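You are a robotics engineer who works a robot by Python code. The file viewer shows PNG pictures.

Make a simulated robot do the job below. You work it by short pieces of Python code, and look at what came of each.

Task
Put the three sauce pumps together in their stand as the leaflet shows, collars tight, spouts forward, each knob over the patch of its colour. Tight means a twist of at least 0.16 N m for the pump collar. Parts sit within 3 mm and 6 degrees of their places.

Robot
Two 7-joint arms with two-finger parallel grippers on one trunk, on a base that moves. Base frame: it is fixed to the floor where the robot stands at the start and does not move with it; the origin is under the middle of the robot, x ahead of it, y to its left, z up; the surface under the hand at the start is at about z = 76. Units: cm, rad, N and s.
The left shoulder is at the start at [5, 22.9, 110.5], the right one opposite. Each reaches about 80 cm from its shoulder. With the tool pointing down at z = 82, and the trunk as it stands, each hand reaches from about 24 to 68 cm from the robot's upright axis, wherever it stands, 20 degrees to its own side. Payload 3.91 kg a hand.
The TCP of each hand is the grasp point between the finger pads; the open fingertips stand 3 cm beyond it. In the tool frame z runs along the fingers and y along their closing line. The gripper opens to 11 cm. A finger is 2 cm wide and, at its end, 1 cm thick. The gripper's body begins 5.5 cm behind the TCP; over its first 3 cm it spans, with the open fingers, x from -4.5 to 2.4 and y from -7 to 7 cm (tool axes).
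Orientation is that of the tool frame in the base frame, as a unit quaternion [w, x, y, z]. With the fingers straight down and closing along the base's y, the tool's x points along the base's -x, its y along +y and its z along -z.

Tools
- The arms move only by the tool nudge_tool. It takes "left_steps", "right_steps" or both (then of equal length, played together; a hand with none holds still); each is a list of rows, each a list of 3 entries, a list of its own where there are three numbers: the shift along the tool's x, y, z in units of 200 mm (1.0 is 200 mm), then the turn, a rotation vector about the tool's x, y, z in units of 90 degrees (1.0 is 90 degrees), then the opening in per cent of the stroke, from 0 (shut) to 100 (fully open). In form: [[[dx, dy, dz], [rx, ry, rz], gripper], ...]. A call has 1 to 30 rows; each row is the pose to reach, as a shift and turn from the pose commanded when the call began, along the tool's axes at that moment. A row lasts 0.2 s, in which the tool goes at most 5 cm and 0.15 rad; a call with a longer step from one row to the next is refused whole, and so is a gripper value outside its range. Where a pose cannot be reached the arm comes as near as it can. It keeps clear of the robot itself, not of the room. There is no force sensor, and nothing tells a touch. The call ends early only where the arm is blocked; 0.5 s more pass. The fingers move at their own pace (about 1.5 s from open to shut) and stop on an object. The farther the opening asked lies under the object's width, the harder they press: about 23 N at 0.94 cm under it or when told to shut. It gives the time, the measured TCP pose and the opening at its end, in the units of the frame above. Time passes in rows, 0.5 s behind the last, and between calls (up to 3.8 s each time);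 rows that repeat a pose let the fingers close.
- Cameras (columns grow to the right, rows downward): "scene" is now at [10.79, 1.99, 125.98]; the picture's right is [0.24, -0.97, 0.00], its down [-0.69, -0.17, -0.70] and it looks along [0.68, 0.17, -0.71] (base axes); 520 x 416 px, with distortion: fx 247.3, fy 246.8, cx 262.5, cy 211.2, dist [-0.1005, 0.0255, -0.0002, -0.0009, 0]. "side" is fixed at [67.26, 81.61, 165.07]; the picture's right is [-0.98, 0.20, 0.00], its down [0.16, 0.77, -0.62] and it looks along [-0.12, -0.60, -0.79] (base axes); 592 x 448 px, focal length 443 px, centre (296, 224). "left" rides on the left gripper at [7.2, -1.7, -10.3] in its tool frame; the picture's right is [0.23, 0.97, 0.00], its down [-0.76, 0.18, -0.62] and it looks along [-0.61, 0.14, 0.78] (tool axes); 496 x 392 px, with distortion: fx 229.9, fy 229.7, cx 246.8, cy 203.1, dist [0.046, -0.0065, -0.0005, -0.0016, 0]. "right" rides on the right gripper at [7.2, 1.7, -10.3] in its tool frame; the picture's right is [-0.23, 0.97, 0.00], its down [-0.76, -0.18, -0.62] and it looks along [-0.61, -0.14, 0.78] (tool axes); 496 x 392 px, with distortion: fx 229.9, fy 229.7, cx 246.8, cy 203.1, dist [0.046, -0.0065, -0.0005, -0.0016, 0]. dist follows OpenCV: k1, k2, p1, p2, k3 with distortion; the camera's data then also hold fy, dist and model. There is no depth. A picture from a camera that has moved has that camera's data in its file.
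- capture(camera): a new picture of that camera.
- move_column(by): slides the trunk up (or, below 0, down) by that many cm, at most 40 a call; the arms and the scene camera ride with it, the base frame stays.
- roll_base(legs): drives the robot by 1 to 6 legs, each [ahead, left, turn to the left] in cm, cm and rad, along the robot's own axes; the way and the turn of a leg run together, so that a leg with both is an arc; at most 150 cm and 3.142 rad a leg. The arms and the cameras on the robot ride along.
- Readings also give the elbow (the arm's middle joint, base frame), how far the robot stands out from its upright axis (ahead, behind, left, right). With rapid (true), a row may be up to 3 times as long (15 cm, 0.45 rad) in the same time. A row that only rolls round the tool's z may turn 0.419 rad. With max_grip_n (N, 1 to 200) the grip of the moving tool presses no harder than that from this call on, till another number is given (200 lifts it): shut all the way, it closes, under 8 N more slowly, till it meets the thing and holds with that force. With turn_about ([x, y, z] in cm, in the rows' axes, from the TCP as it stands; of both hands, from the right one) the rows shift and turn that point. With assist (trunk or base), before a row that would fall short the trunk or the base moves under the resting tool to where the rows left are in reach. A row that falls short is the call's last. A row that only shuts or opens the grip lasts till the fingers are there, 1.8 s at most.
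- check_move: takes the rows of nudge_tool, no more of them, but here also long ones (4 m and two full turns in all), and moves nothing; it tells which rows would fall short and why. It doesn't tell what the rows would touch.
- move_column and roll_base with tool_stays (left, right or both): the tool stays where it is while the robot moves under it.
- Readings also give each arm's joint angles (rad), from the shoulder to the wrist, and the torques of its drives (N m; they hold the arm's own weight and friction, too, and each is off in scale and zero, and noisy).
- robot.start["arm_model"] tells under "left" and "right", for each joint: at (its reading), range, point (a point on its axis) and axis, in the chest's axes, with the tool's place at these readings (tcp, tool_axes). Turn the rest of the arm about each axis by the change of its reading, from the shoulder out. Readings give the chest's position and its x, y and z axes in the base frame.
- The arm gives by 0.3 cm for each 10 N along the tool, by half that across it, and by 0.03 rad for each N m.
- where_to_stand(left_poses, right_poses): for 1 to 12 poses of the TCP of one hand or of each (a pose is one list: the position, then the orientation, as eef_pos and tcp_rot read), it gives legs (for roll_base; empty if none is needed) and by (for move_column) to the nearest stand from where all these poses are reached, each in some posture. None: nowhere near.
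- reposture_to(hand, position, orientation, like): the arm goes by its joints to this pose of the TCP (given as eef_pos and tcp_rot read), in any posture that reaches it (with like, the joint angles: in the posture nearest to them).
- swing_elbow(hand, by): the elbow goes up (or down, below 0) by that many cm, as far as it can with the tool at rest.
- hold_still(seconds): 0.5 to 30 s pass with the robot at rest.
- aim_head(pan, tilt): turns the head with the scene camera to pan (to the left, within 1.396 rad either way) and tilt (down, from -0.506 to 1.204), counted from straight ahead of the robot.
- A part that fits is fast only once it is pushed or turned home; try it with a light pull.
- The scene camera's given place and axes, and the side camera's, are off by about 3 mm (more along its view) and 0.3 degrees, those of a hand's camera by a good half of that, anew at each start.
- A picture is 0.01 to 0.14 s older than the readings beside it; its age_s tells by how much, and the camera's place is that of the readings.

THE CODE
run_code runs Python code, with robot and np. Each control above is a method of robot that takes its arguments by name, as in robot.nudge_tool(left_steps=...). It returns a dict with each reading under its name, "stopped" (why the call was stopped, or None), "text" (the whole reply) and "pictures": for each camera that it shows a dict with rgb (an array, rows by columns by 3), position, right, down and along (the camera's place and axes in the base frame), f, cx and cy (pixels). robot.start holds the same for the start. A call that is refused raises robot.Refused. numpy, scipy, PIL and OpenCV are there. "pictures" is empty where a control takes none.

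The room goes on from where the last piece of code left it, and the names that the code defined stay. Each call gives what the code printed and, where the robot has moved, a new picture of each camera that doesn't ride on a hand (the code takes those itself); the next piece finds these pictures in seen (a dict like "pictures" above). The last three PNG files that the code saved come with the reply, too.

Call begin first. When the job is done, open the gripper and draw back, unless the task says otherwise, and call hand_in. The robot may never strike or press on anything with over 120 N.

Request:
begin()

```text
The code runs in /workdir/runs/start0.
time: 0.0
left_eef_pos: [23.13, 26.53, 114.76]
left_tcp_rot: [-0.001, 0.0, 1.0, 0.0]
left_finger_gap: 10.98
left_joint angles: [0.307, 2.265, 0.405, 2.258, -0.588, 1.62, -2.389]
left_joint torques: [2.91, 5.05, 2.47, -3.75, -0.03, 0.03, 0.01]
left_elbow: [0.45, 46.07, 130.68]
right_eef_pos: [35.26, -1.12, 109.55]
right_tcp_rot: [0.0, 0.001, 1.0, 0.0]
right_finger_gap: 10.99
right_joint angles: [1.89, 0.29, -1.325, 1.782, -1.19, 1.822, -1.562]
right_joint torques: [11.53, 0.1, 5.59, -1.67, -0.02, -0.09, -0.04]
right_elbow: [33.49, -29.77, 120.2]
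trunk travel left (down, up): [-32.5, 17.8]
robot x, y, heading: [0.17, -0.09, 0.004]
stands out: [40.8, 29.5, 53.6, 35.7]
chest position: [-0.02, 0.05, 110.44]
chest axes: [[1.0, 0.0, 0.0], [0.0, 1.0, 0.0], [0.0, 0.0, 1.0]]
head pan, tilt: [0.248, 0.792]
at 0 s; pictures: scene, side
```

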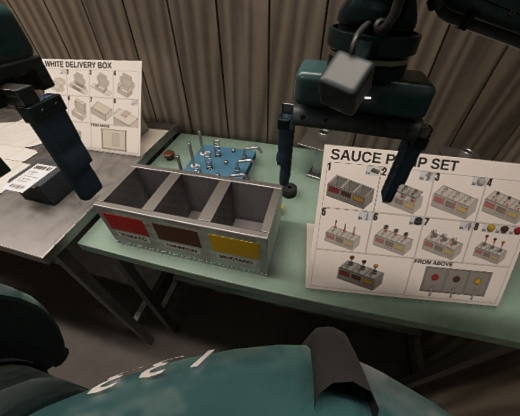

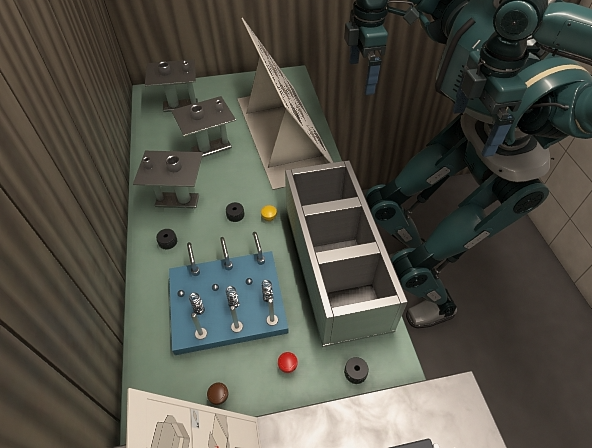

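```python
from PIL import Image
import cv2, json
print(robot.start.keys())
print(robot.start["arm_model"])
def save(p,name,s=2,crop=None):
    a=p['rgb'] if isinstance(p,dict) else p
    im=Image.fromarray(a)
    if crop: im=im.crop(crop)
    im=im.resize((int(im.width*s),int(im.height*s)),Image.LANCZOS)
    im.save(name)
P=robot.start['pictures']
print({k:v for k,v in P['scene'].items() if k!='rgb'})
save(P['scene'],'a.png',5,(295,135,520,320))
save(P['side'],'b.png',3,(110,40,420,420))
r=robot.capture(camera='right')
print(r['text'])
print({k:v for k,v in r['pictures']['right'].items() if k!='rgb'})
save(r['pictures']['right'],'c.png',2)
```

```text
dict_keys(['stopped', 'text', 'time', 'left_eef_pos', 'left_tcp_rot', 'left_finger_gap', 'left_joint angles', 'left_joint torques', 'left_elbow', 'right_eef_pos', 'right_tcp_rot', 'right_finger_gap', 'right_joint angles', 'right_joint torques', 'right_elbow', 'trunk travel left (down, up)', 'robot x, y, heading', 'stands out', 'chest position', 'chest axes', 'head pan, tilt', 'pictures', 'arm_model'])
{'left': {'at': [0.30735, 2.26579, 0.40492, 2.25898, -0.58765, 1.62054, -2.38901], 'range': [[-1.15192, 2.96706], [-0.40143, 2.56563], [-2.56563, 2.56563], [0.03491, 2.51327], [-2.86234, 2.86234], [-2.00713, 2.00713], [-3.00197, 3.00197]], 'point': [[5.0, 16.46, 0.0], [5.0, 22.9, 0.0], [3.2, 30.04, 5.68], [0.56, 46.2, 20.06], [8.26, 40.52, 22.2], [23.13, 26.59, 23.21], [23.13, 26.59, 17.71]], 'axis': [[0.0, -1.0, 0.0], [0.9531, 0.0, 0.3026], [0.1938, -0.768, -0.6104], [0.589, 0.5886, -0.5537], [-0.7291, 0.6826, -0.0498], [0.6835, 0.73, 0.0001], [-0.0002, 0.0001, 1.0]], 'slides': [False, False, False, False, False, False, False], 'tcp': [23.13, 26.59, 4.21], 'tool_axes': [[-1.0, -0.0001, -0.0002], [-0.0001, 1.0, -0.0001], [0.0002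, -0.0001, -1.0]]}, 'right': {'at': [1.88949, 0.29042, -1.32418, 1.78128, -1.18997, 1.82177, -1.56277], 'range': [[-1.15192, 2.96706], [-0.40143, 2.56563], [-2.56563, 2.56563], [0.03491, 2.51327], [-2.86234, 2.86234], [-2.00713, 2.00713], [-3.00197, 3.00197]], 'point': [[5.0, -16.46, 0.0], [5.0, -22.9, 0.0], [13.46, -25.56, 2.79], [33.58, -29.92, 9.94], [35.37, -20.79, 13.05], [35.23, -1.04, 18.13], [35.23, -1.03, 12.63]], 'axis': [[0.0, -1.0, 0.0], [0.3133, 0.0, -0.9497], [0.9099, -0.2864, 0.3002], [-0.3702, -0.2339, 0.899], [-0.007, 0.9685, 0.249], [-1.0, -0.0072, -0.0002], [0.0002, 0.0008, -1.0]], 'slides': [False, False, False, False, False, False, False], 'tcp': [35.23, -1.02, -0.87], 'tool_axes': [[-1.0, 0.0008, -0.0002], [0.0008, 1.0, 0.0008], [0.0002, 0.0008, -1.0]]}}
{'position': array([ 10.79,   1.99, 125.98]), 'right': array([ 0.2448, -0.9696,  0.    ]), 'down': array([-0.6901, -0.1742, -0.7024]), 'along': array([ 0.681 ,  0.1719, -0.7118]), 'f': 247.3, 'cx': 262.5, 'cy': 211.2, 'fy': 246.8, 'dist': array([-0.1005,  0.0255, -0.0002, -0.0009,  0.    ]), 'model': 'radial', 'age_s': 0.033}
taken
{'position': array([ 27.99,   0.51, 119.95]), 'right': array([0.2287, 0.9735, 0.0011]), 'down': array([ 0.761 , -0.1795,  0.6234]), 'along': array([ 0.6071, -0.1418, -0.7818]), 'f': 229.9, 'cx': 246.8, 'cy': 203.1, 'fy': 229.7, 'dist': array([ 0.046 , -0.0065, -0.0005, -0.0016,  0.    ]), 'model': 'radial', 'age_s': 0.03}
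at 0 s; pictures: a.png, b.png, c.png
```

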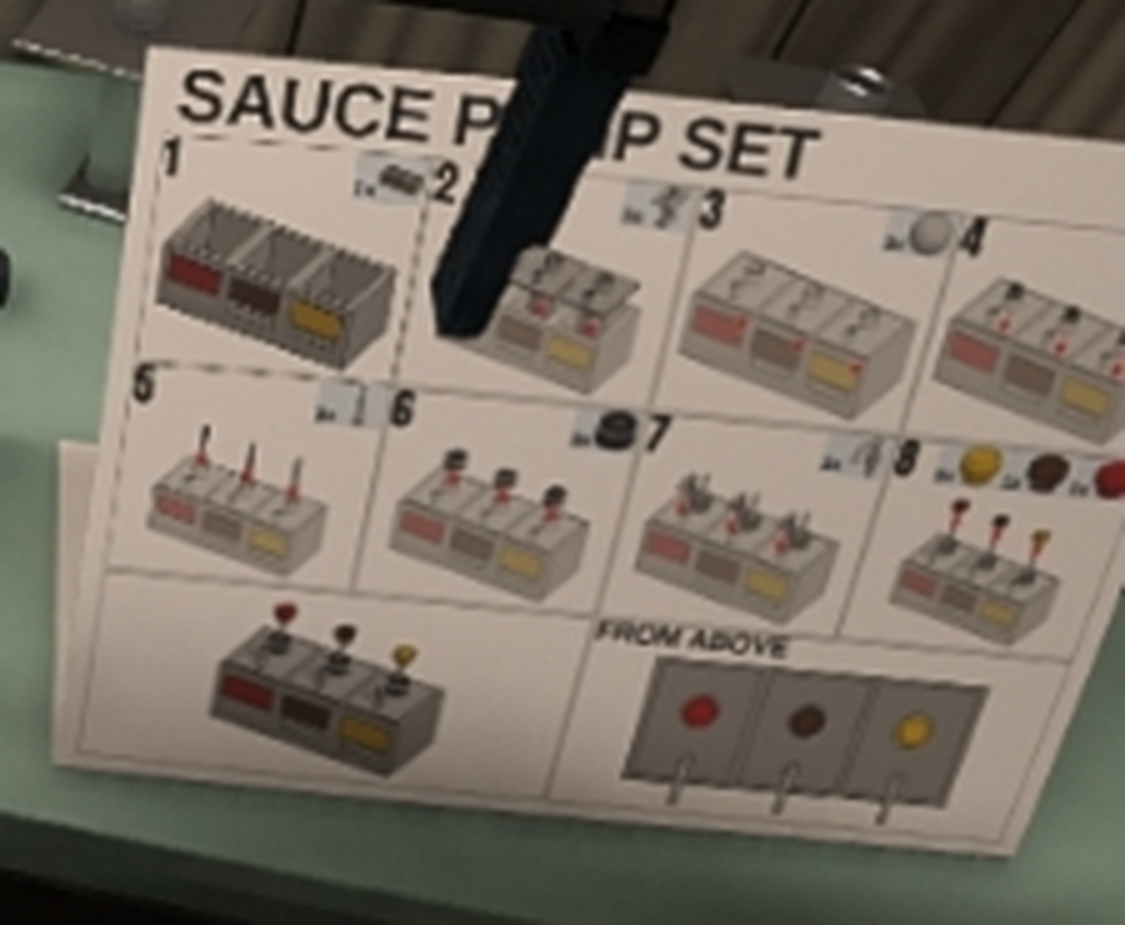

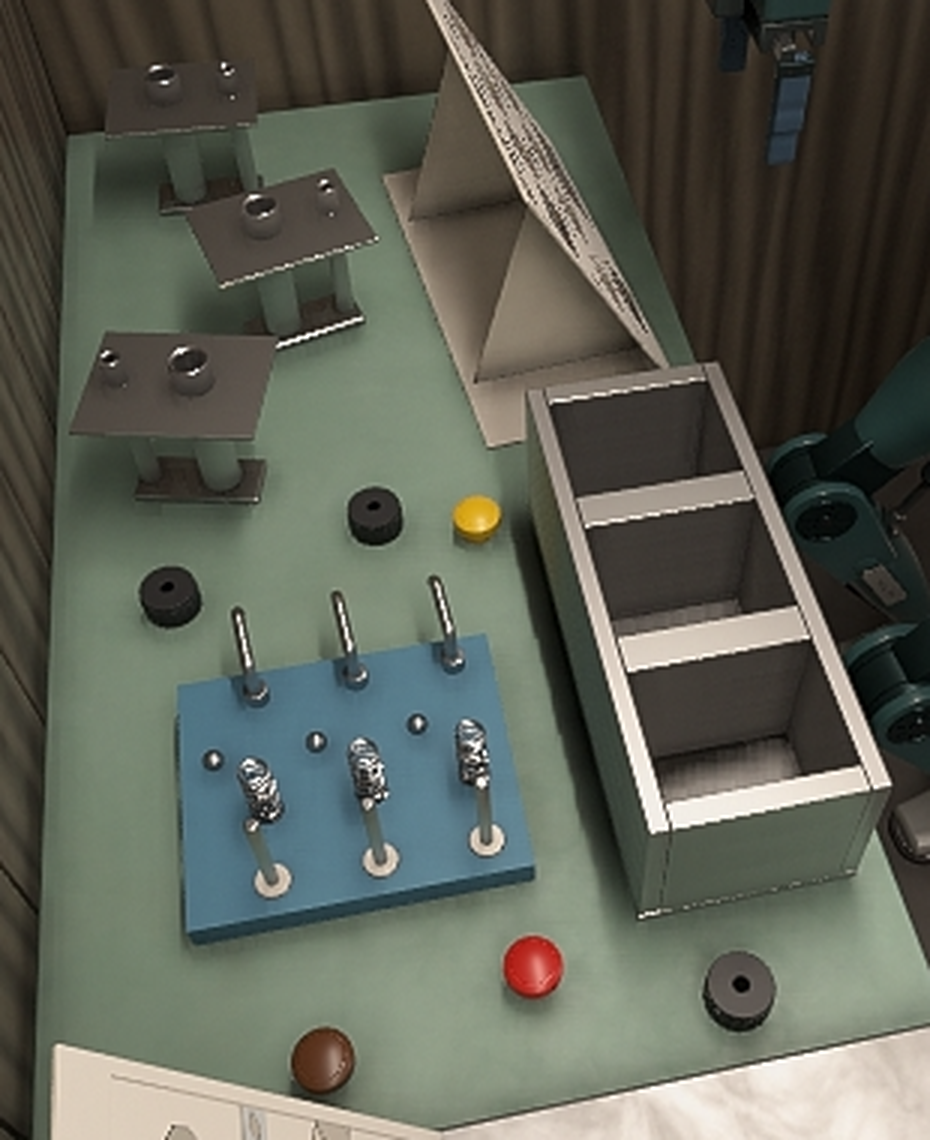

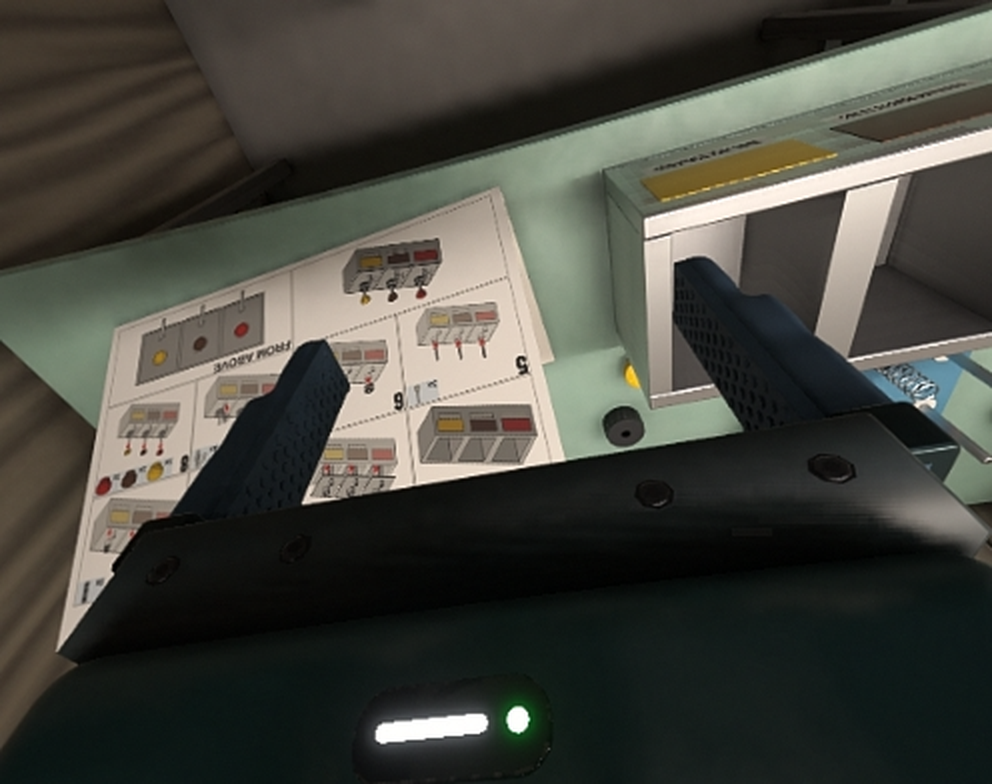

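```python
from scipy.spatial.transform import Rotation as Rot
np.set_printoptions(precision=3,suppress=True,linewidth=150)
def Kof(p):
    return np.array([[p['f'],0,p['cx']],[0,p.get('fy',p['f']),p['cy']],[0,0,1.]]), np.array(p.get('dist',np.zeros(5)),float)
def Rc(p):
    M=np.array([p['right'],p['down'],p['along']]).T
    u,s,v=np.linalg.svd(M); return u@v
def ray(p,uv):
    K,d=Kof(p)
    x=cv2.undistortPointsIter(np.array(uv,float).reshape(-1,1,2),K,d,None,None,(3,50,1e-9)).reshape(-1,2)
    v=np.c_[x,np.ones(len(x))]@Rc(p).T
    v/=np.linalg.norm(v,axis=1)[:,None]
    return v if np.ndim(uv)>1 else v[0]
def onz(p,uv,z):
    v=ray(p,uv); o=np.array(p['position'],float)
    t=(z-o[2])/v[...,2]
    return o+v*np.asarray(t)[...,None]
def proj(p,X):
    K,d=Kof(p); X=np.array(X,float)
    Y=(X.reshape(-1,3)-p['position'])@Rc(p)
    uv=cv2.projectPoints(Y,np.zeros(3),np.zeros(3),K,d)[0].reshape(-1,2)
    return uv if X.ndim>1 else uv[0]
def tri(*obs):
    A=np.zeros((3,3));b=np.zeros(3)
    for p,uv in obs:
        v=ray(p,uv);M=np.eye(3)-np.outer(v,v);A+=M;b+=M@p['position']
    X=np.linalg.solve(A,b)
    return X,[np.round(proj(p,X)-uv,1) for p,uv in obs]
S0=P['side'];C0=P['scene'];R0=r['pictures']['right']
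print({k:v for k,v in S0.items() if k!='rgb'})
print('stand top corners')
for a,b in [((92,204),(406,301)),((137,166),(326,318)),((282,185),(286,171)),((270,236),(349,161))]:
    print(tri((C0,a),(S0,b)))
print('leaflet',tri((C0,(325,145)),(S0,(285,107))), onz(C0,(306,287),76),onz(C0,(497,306),76))
for n,uv,z in [('red',(288,362),78),('brown',(217,393),78),('yellow',(269,213),78),('col1',(357,369),78.5),('col2',(235,210),78.5),('col3',(167,237),78.5),('tab',(133,85),76),('tab',(304,66),76),('tab',(425,380),76),('tab',(121,420),76),('lid1',(173,162),88),('lid2',(197,109),88),('lid3',(163,66),88),('tray',(169,268),78),('tray',(272,252),78),('tray',(288,329),78),('tray',(173,351),78)]:
    print(n,onz(S0,uv,z))
save(C0,'a.png',4,(60,110,330,300))
```

```text
{'position': array([ 67.26,  81.61, 165.07]), 'right': array([-0.98 ,  0.202,  0.   ]), 'down': array([ 0.159,  0.772, -0.616]), 'along': array([-0.124, -0.603, -0.788]), 'f': 443.1, 'cx': 296.0, 'cy': 224.0, 'age_s': 0.085}
stand top corners
(array([38.401, 46.92 , 90.293]), [array([ 2.6, -1.1]), array([3. , 0.9])])
(array([54.163, 46.729, 89.393]), [array([ 0.9, -0.5]), array([1.2, 0.6])])
(array([54.506,  8.332, 90.109]), [array([ 0.4, -0.4]), array([0.3, 0.4])])
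(array([39.074,  7.791, 90.087]), [array([-0.5,  0.4]), array([-0.4, -0.3])])
leaflet (array([ 53.045,   0.583, 102.476]), [array([ 0.5, -0.5]), array([0.3, 0.5])]) [38.183 -0.975 76.   ] [ 42.772 -43.191  76.   ]
red [62.199 49.071 78.   ]
brown [76.718 52.288 78.   ]
yellow [59.554 10.137 78.   ]
col1 [49.154 53.39  78.5  ]
col2 [67.901  7.831 78.5  ]
col3 [85.052 12.991 78.5  ]
tab [ 95.153 -56.003  76.   ]
tab [ 36.168 -55.384  76.   ]
tab [35.94  57.459 76.   ]
tab [95.232 52.956 76.   ]
lid1 [81.041 -2.591 88.   ]
lid2 [ 73.817 -22.443  88.   ]
lid3 [ 82.603 -45.626  88.   ]
tray [84.934 21.725 78.   ]
tray [60.834 22.116 78.   ]
tray [60.847 42.115 78.   ]
tray [84.711 42.101 78.   ]
at 0 s; pictures: a.png
```

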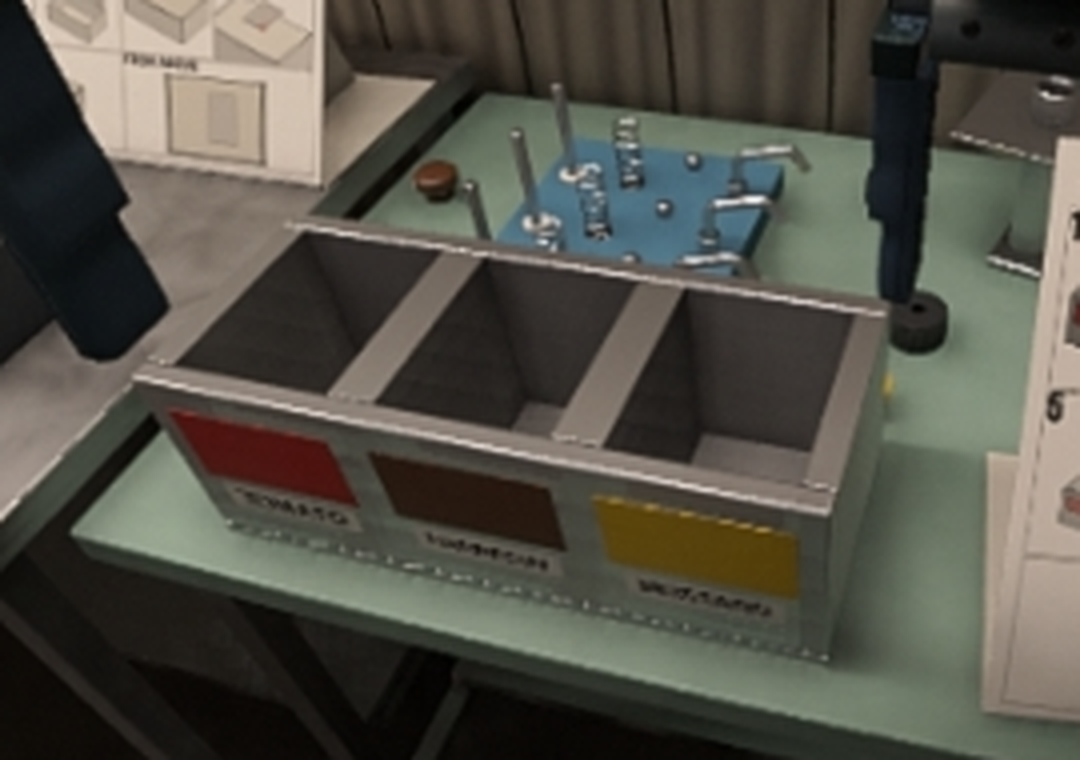

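```python
from scipy.spatial.transform import Slerp
def q2R(q): return Rot.from_quat([q[1],q[2],q[3],q[0]]).as_matrix()
def R2q(R):
    q=Rot.from_matrix(R).as_quat(); return [float(q[3]),float(q[0]),float(q[1]),float(q[2])]
RD=np.array([[-1.,0,0],[0,1,0],[0,0,-1]])
def Rz(d): return Rot.from_euler('z',d,degrees=True).as_matrix()
def Ry(d): return Rot.from_euler('y',d,degrees=True).as_matrix()
def Rx(d): return Rot.from_euler('x',d,degrees=True).as_matrix()
def down(yaw=0,tilt=0): return Rz(yaw)@Ry(-tilt)@RD   # tilt>0: fingers point forward
last=dict(robot.start)
cmd={};grip={'left':100,'right':100}
def meas(h): return np.array(last[h+'_eef_pos'],float),q2R(last[h+'_tcp_rot'])
def sync(h=None):
    for k in ([h] if h else ['left','right']): cmd[k]=meas(k)
sync()
def upd(r):
    for k,v in r.items():
        if k not in('pictures',): last[k]=v
def rows_for(h,poses,base=None):
    p0,R0_=base or cmd[h]
    rows=[]
    for p,R,g in poses:
        d=R0_.T@(np.array(p,float)-p0)/20
        w=Rot.from_matrix(R0_.T@R).as_rotvec()/(np.pi/2)
        rows.append([[float(x) for x in d],[float(x) for x in w],float(g)])
    return rows
def interp(p0,Ra,p1,Rb,g,step=3.0,astep=0.12):
    p0=np.array(p0,float);p1=np.array(p1,float)
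    w=Rot.from_matrix(Ra.T@Rb).as_rotvec()
    n=max(1,int(np.ceil(np.linalg.norm(p1-p0)/step-1e-6)),int(np.ceil(np.linalg.norm(w)/astep-1e-6)))
    return [(p0+(p1-p0)*i/n,Ra@Rot.from_rotvec(w*i/n).as_matrix(),g) for i in range(1,n+1)]
def status(h):
    p,R=meas(h);pc,Rc_=cmd[h]
    e=Rot.from_matrix(R@Rc_.T).as_rotvec()
    return f"{h} t={last['time']} pos={p} err={p-pc} roterr(deg)={np.degrees(e)} gap={last[h+'_finger_gap']} q={np.array(last[h+'_joint angles'])}"
def play(h,poses,quiet=False,**kw):
    ok=True
    for i in range(0,len(poses),30):
        ch=poses[i:i+30]
        r=robot.nudge_tool(**{h+'_steps':rows_for(h,ch)},**kw)
        upd(r); grip[h]=ch[-1][2]
        cmd[h]=(np.array(ch[-1][0],float),ch[-1][1])
        if r['stopped']:
            print('STOPPED',r['stopped']); print(r['text']); print(status(h)); sync(h); ok=False; break
    if not quiet: print(status(h))
    return ok
def go(h,p=None,R=None,g=None,step=3.0,astep=0.12,hold=0,quiet=False,**kw):
    p0,Ra=cmd[h]
    p=p0 if p is None else np.array(p,float); R=Ra if R is None else R; g=grip[h] if g is None else g
    ps=interp(p0,Ra,p,R,g,step,astep); ps+= [ps[-1]]*hold
    return play(h,ps,quiet,**kw)
def chk(h,poses):
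    r=robot.check_move(**{h+'_steps':rows_for(h,[(p,R,grip[h]) for p,R in poses])})
    print(r['text']); return r
def cap(c):
    return robot.capture(camera=c)['pictures'][c]
chk('right',[([33,-12,106],down(0,20)),([38,-12,98],down(0,45))])
chk('right',[([33,-12,106],down(0,20)),([40,-30,98],down(0,45))])
```

```text
right hand would fall short: row 2 (row 2: joint 4 at its end (1 is at the shoulder); short by 0.7 cm and 0.035 rad; the last pose is in reach with the trunk moved by -5.0 cm; with assist the robot looks for a place from which the rows are in reach)
right hand would fall short: row 2 (row 2: joint 4 at its end (1 is at the shoulder); short by 9.4 cm and 0.209 rad; another posture of the arm reaches the last pose; with assist the robot looks for a place from which the rows are in reach)
at 0 s; pictures: scene, side
```

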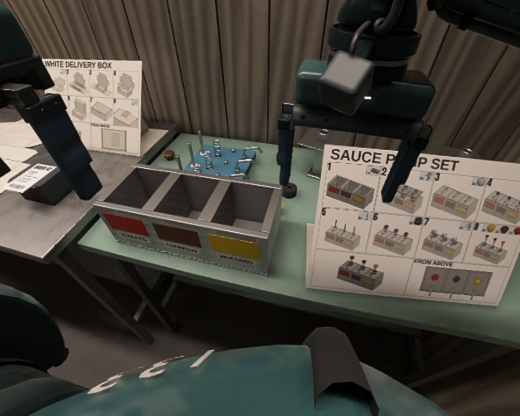

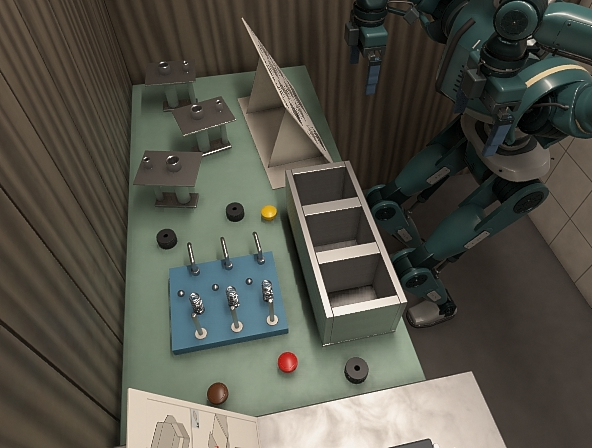

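```python
chk('right',[([40,-10,108],down(0,25)),([43,-12,103],down(0,38))])
go('right',[40,-10,108],down(0,25))
go('right',[43,-12,103],down(0,38))
p=cap('right'); L1=p
save(p['rgb'][::-1,::-1],'a.png',3)
```

```text
every row is in reach
right t=1.3 pos=[ 39.94  -9.92 108.1 ] err=[-0.06  0.08  0.1 ] roterr(deg)=[ 0.062 -0.182  0.249] gap=10.99 q=[ 1.936  0.628 -1.426  2.126 -1.571  1.684 -1.649]
right t=2.4 pos=[ 43.05 -11.85 103.07] err=[0.05 0.15 0.07] roterr(deg)=[ 0.108 -0.174  0.037] gap=10.99 q=[ 1.861  0.721 -1.576  2.264 -1.951  1.553 -1.593]
at 2 s; pictures: scene, side, a.png
```

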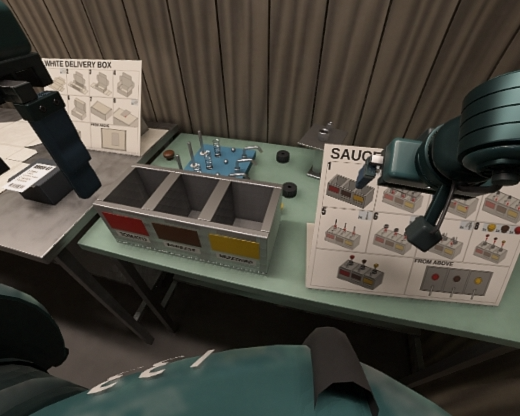

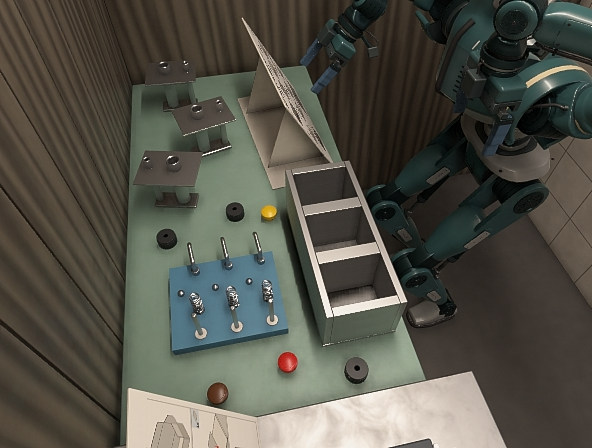

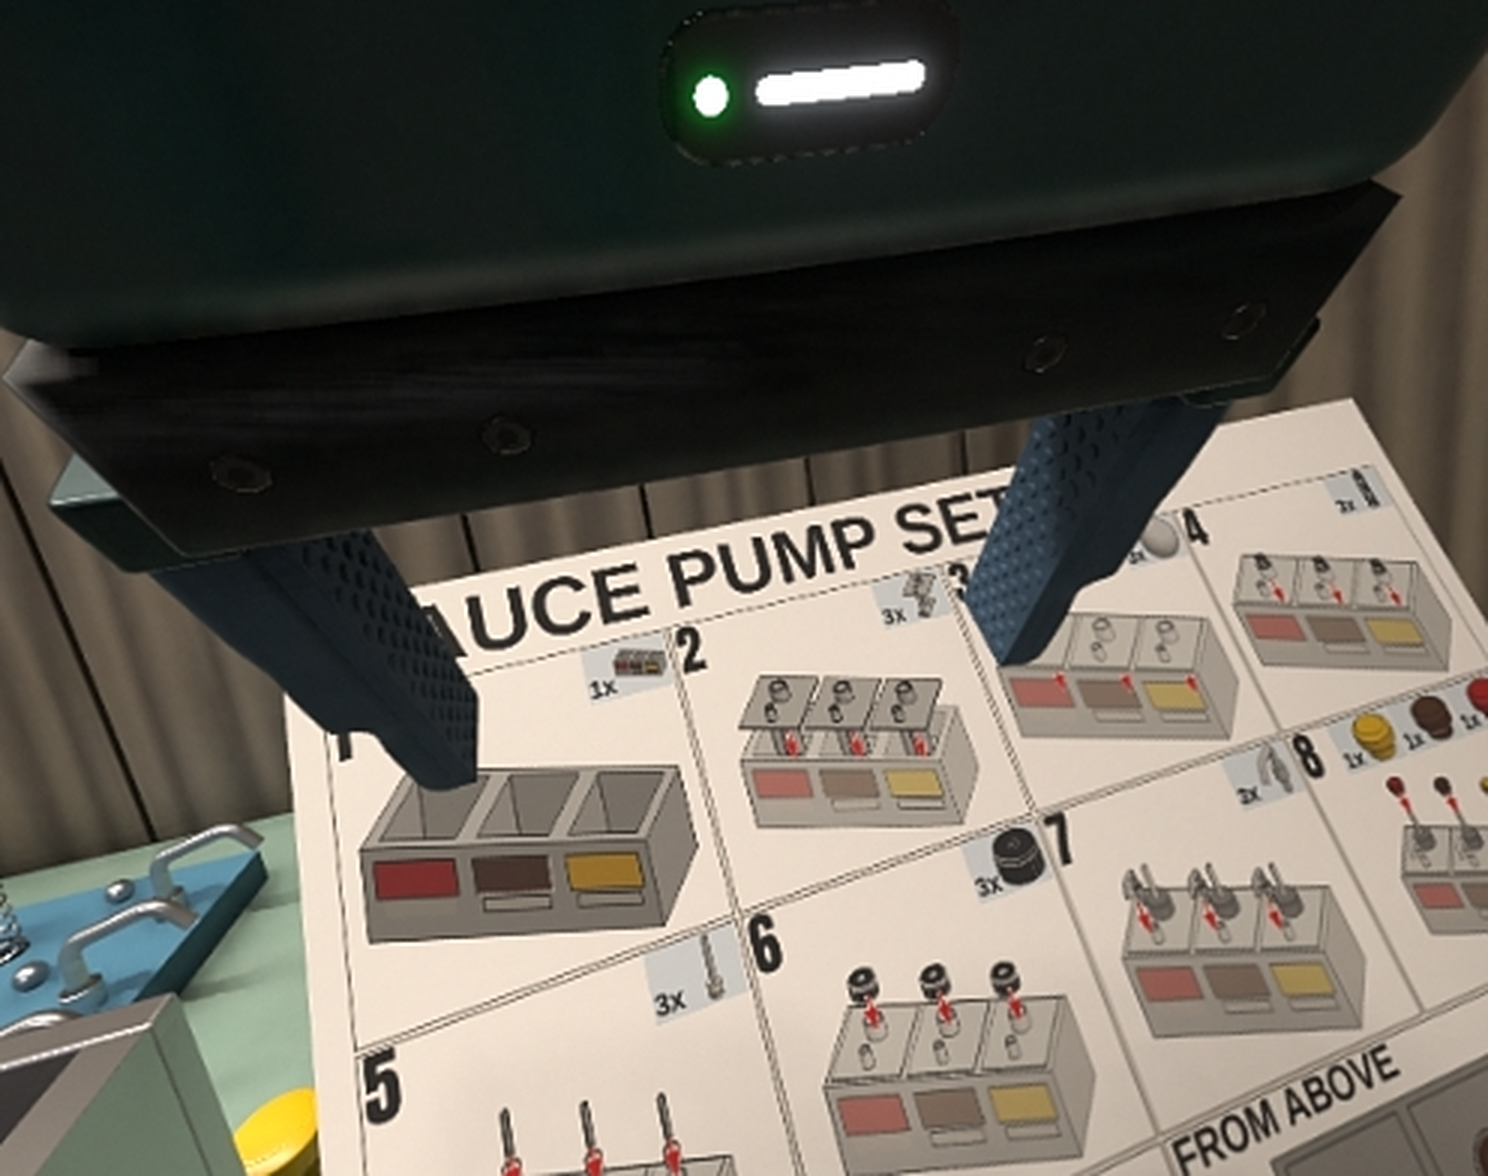

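```python
print(tri((L1,(495-1353/3,391-399/3)),(S0,(242,18))))
chk('right',[([48,-24,104],down(-15,35))])
go('right',[48,-24,104],down(-15,35))
p=cap('right'); L2=p
save(p['rgb'][::-1,::-1],'a.png',4,(80,140,440,392))
```

```text
(array([ 57.445, -41.542, 102.389]), [array([-0.1,  0.1]), array([-0. ,  0.1])])
every row is in reach
right t=3.8 pos=[ 48.01 -24.   104.16] err=[0.01 0.   0.16] roterr(deg)=[-0.034 -0.076  0.18 ] gap=10.99 q=[ 1.855  0.972 -1.576  2.1   -1.916  1.567 -1.775]
at 4 s; pictures: scene, side, a.png
```

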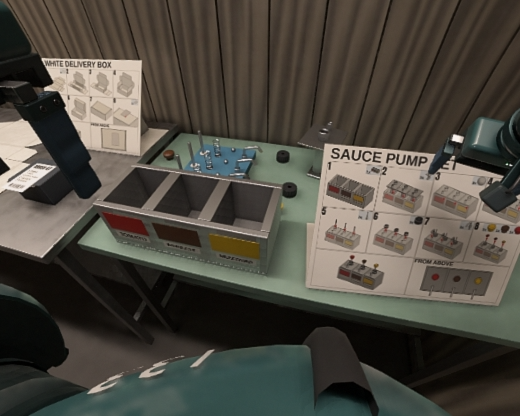

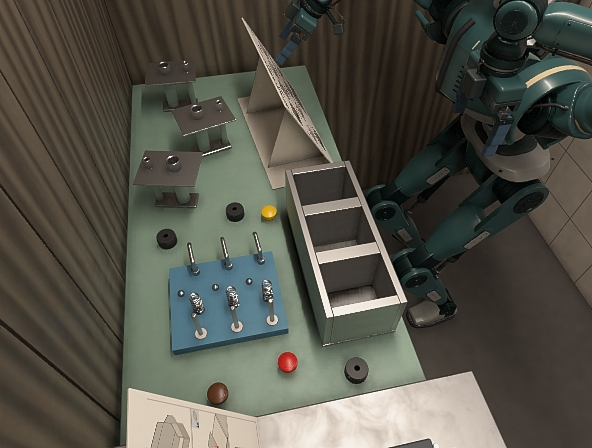

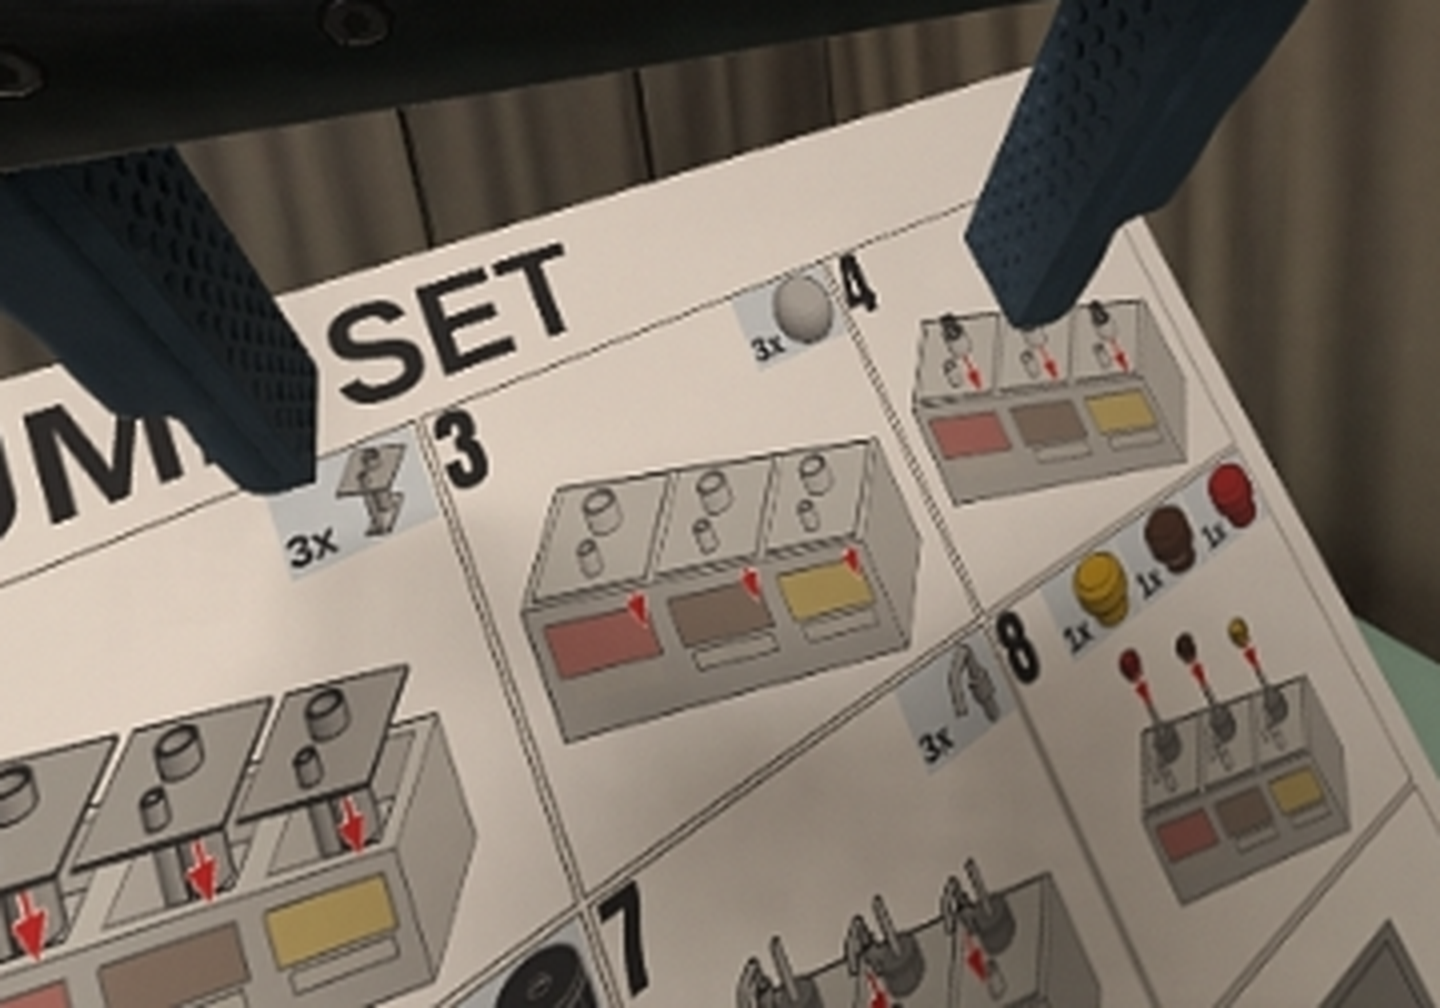

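```python
A=np.array([53.045,0.583,102.476]);B=np.array([57.445,-41.542,102.389])
ex=(B-A)/np.linalg.norm(B-A)
BL,_=tri((C0,(310,288)),(R0,(249,94)));print(BL,_)
ey=BL-A;ey-=ex*(ey@ex);H_=np.linalg.norm(ey);ey/=H_;print(ey,H_)
def rect(p,u0,u1,v0,v1,s):
    U,V=np.meshgrid(np.arange(u0,u1,1/s),np.arange(v0,v1,1/s))
    X=A+U[...,None]*ex+V[...,None]*ey
    uv=proj(p,X.reshape(-1,3)).reshape(*U.shape,2).astype(np.float32)
    return cv2.remap(p['rgb'],uv[...,0],uv[...,1],cv2.INTER_CUBIC)
chk('right',[([44,-24,98],down(-15,35)),([43,-24,94],down(-15,35))])
go('right',[44,-24,97],down(-15,35))
p=cap('right'); L3=p
save(rect(p,0,43,8,31,32),'a.png',1)
save(rect(L2,10,43,0,20,40),'b.png',1)
```

```text
[38.327 -1.674 75.709] [array([-1. , -0.3]), array([-1.2,  0.2])]
[-0.483 -0.049 -0.874] 30.620297493687943
every row is in reach
right t=4.9 pos=[ 43.94 -24.12  97.15] err=[-0.06 -0.12  0.15] roterr(deg)=[ 0.07  -0.124  0.2  ] gap=10.99 q=[ 1.717  1.058 -1.665  2.304 -2.108  1.511 -1.614]
at 5 s; pictures: scene, side, a.png, b.png
```

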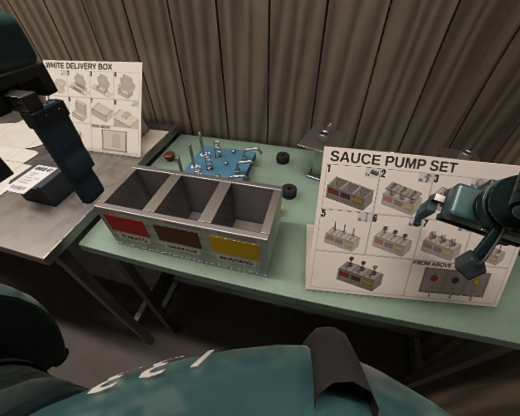

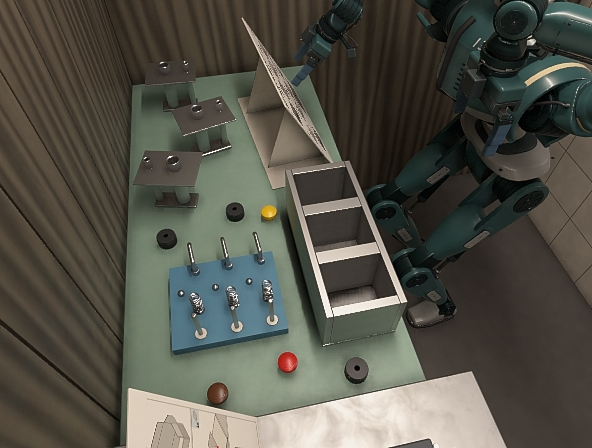

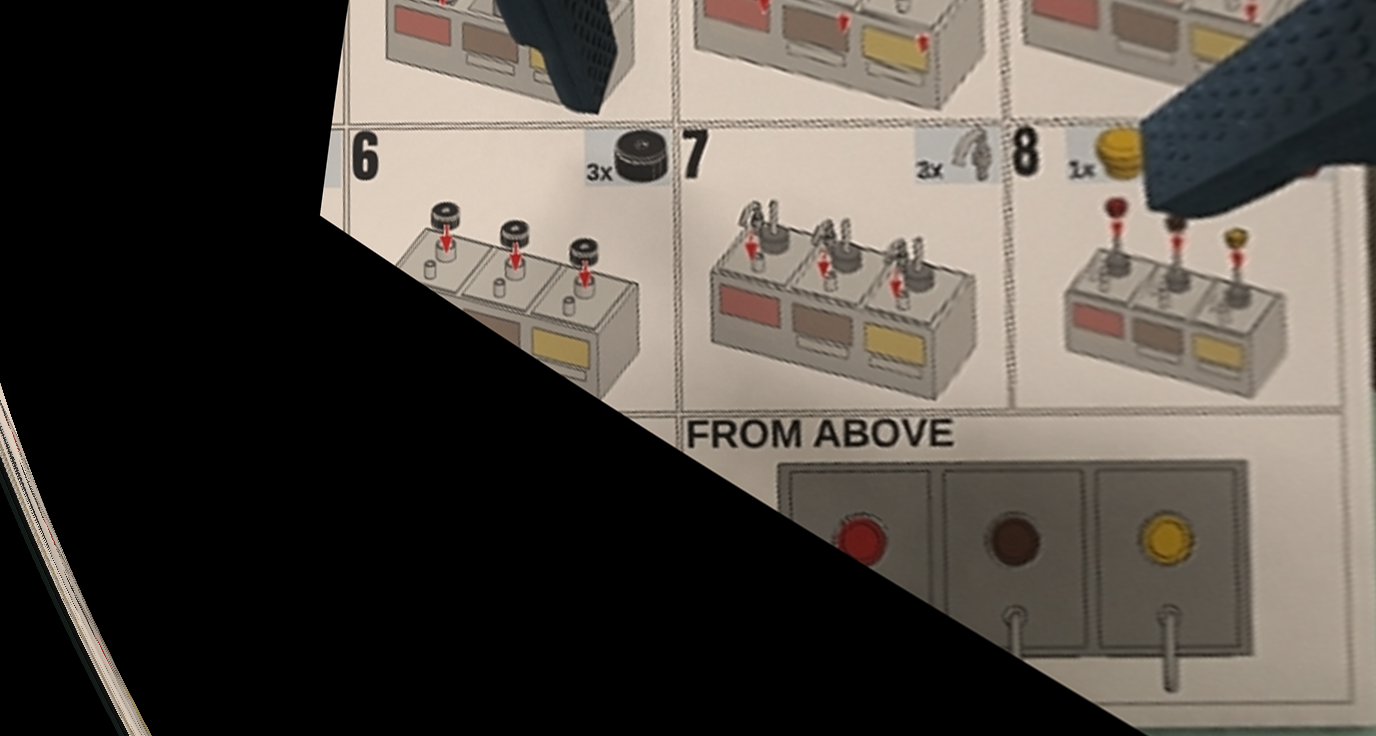

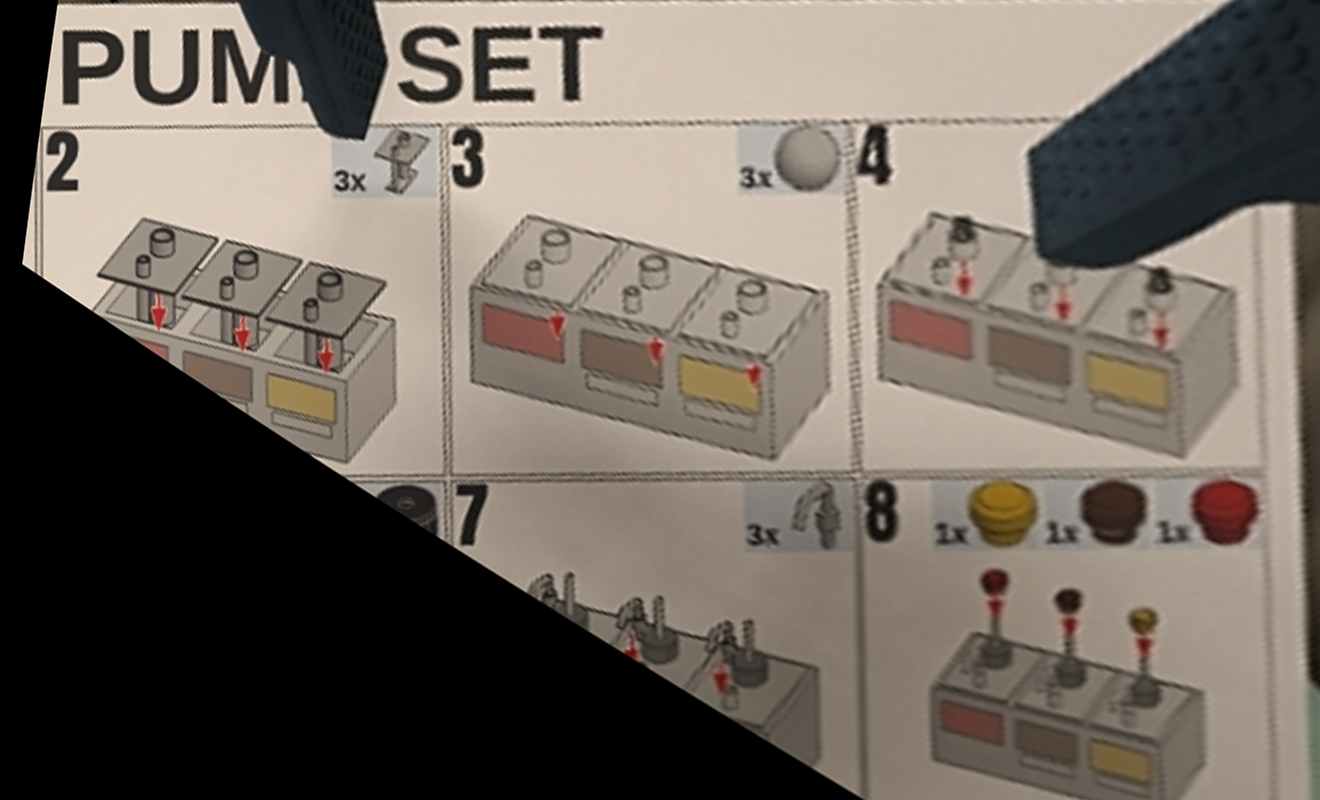

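```python
chk('right',[([41,-5,96],down(10,30))])
go('right',[41,-5,96],down(10,30))
p=cap('right'); L4=p
save(rect(p,0,26,8,31,50),'a.png',1)
```

```text
every row is in reach
right t=6.7 pos=[40.97 -4.86 96.06] err=[-0.03  0.14  0.06] roterr(deg)=[-0.203  0.067  0.048] gap=10.99 q=[ 1.693  0.518 -1.621  2.197 -2.002  1.489 -1.609]
at 7 s; pictures: scene, side, a.png
```

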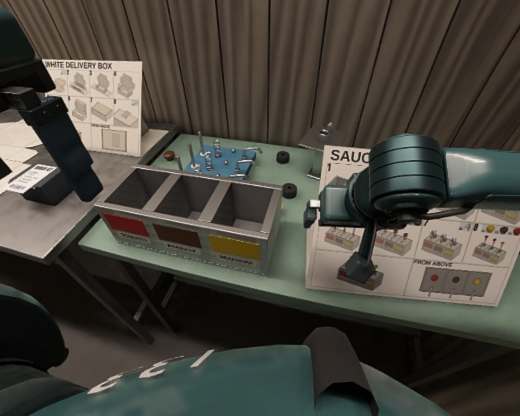

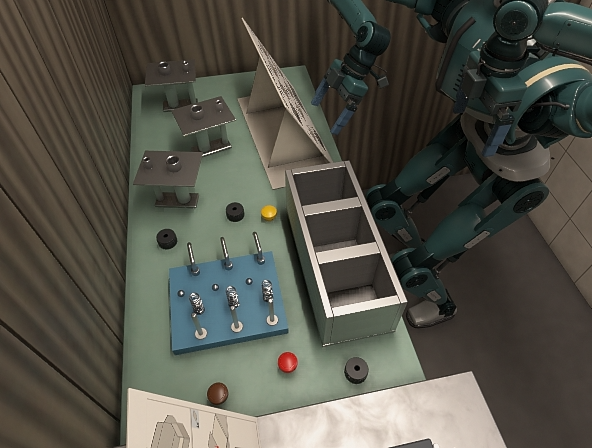

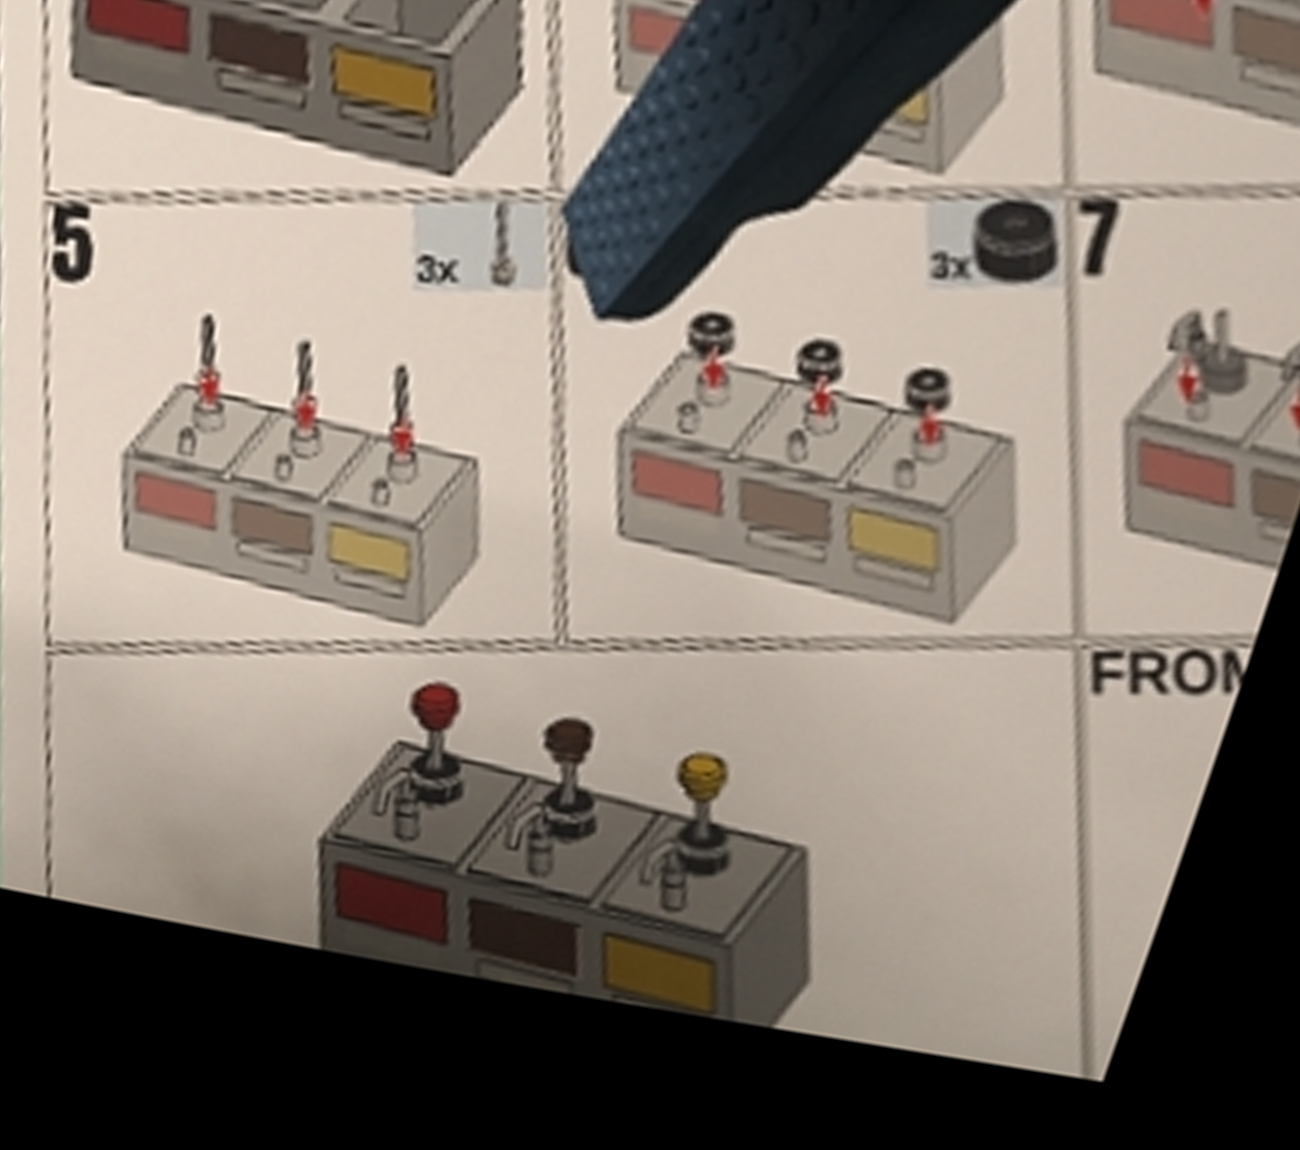

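```python
go('right',[38,-8,114],down(0,5))
print(last['text'])
q=R2q(down())
for h,ps in [('right',[[81,-2.6,93]]),('right',[[82.6,-45.6,93]]),('right',[[85,13,80]]),('left',[[81,38,82]]),('left',[[77,52,80]]),('left',[[81,38,82],[47,40,100],[47,15,100]])]:
    r=robot.where_to_stand(**{h+'_poses':[p+q for p in ps]});print(h,ps,r['text'])
s=cap('side');save(s,'a.png',3,(330,0,592,400))
```

```text
right t=8.6 pos=[ 37.96  -7.81 114.05] err=[-0.04  0.19  0.05] roterr(deg)=[ 0.104 -0.044  0.234] gap=10.99 q=[ 2.08   0.501 -1.44   1.796 -1.126  1.796 -1.77 ]
time: 8.6
left_eef_pos: [23.13, 26.53, 114.76]
left_tcp_rot: [-0.001, 0.0, 1.0, 0.0]
left_finger_gap: 10.98
left_joint angles: [0.307, 2.262, 0.4, 2.271, -0.595, 1.611, -2.384]
left_joint torques: [3.32, 5.13, 2.56, -3.95, 0.0, 0.08, -0.01]
left_elbow: [0.49, 46.17, 130.69]
right_eef_pos: [37.96, -7.81, 114.05]
right_tcp_rot: [0.044, -0.002, 0.999, 0.001]
right_finger_gap: 10.99
right_joint angles: [2.08, 0.501, -1.44, 1.796, -1.126, 1.796, -1.77]
right_joint torques: [10.55, -0.49, 5.35, -2.1, -0.19, -0.15, -0.01]
right_elbow: [29.54, -35.98, 124.6]
right joints allow a turn about the tool's z of: [5.411, -1.222]
trunk travel left (down, up): [-32.9, 17.4]
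robot x, y, heading: [0.17, -0.09, 0.004]
stands out: [41.9, 29.5, 53.7, 41.9]
chest position: [-0.05, 0.09, 110.87]
chest axes: [[1.0, 0.0, 0.0], [0.0, 1.0, 0.0001], [0.0, -0.0001, 1.0]]
head pan, tilt: [0.248, 0.792]
right [[81, -2.6, 93]] legs: [[15.0, 15.0, 0.0], [0.0, 0.0, 0.524]]
by: 0.0
right [[82.6, -45.6, 93]] legs: [[15.0, -22.5, 0.0], [0.0, 0.0, 0.524]]
by: 0.0
right [[85, 13, 80]] legs: [[15.0, 7.5, 0.0], [0.0, 0.0, 1.571]]
by: 0.0
left [[81, 38, 82]] legs: [[15.0, 15.0, 0.0], [0.0, 0.0, -0.524]]
by: -10.0
left [[77, 52, 80]] legs: [[22.5, 22.5, 0.0]]
by: -10.0
left [[81, 38, 82], [47, 40, 100], [47, 15, 100]] legs: [[15.0, 15.0, 0.0], [0.0, 0.0, -0.524]]
by: -10.0
at 9 s; pictures: scene, side, a.png
```

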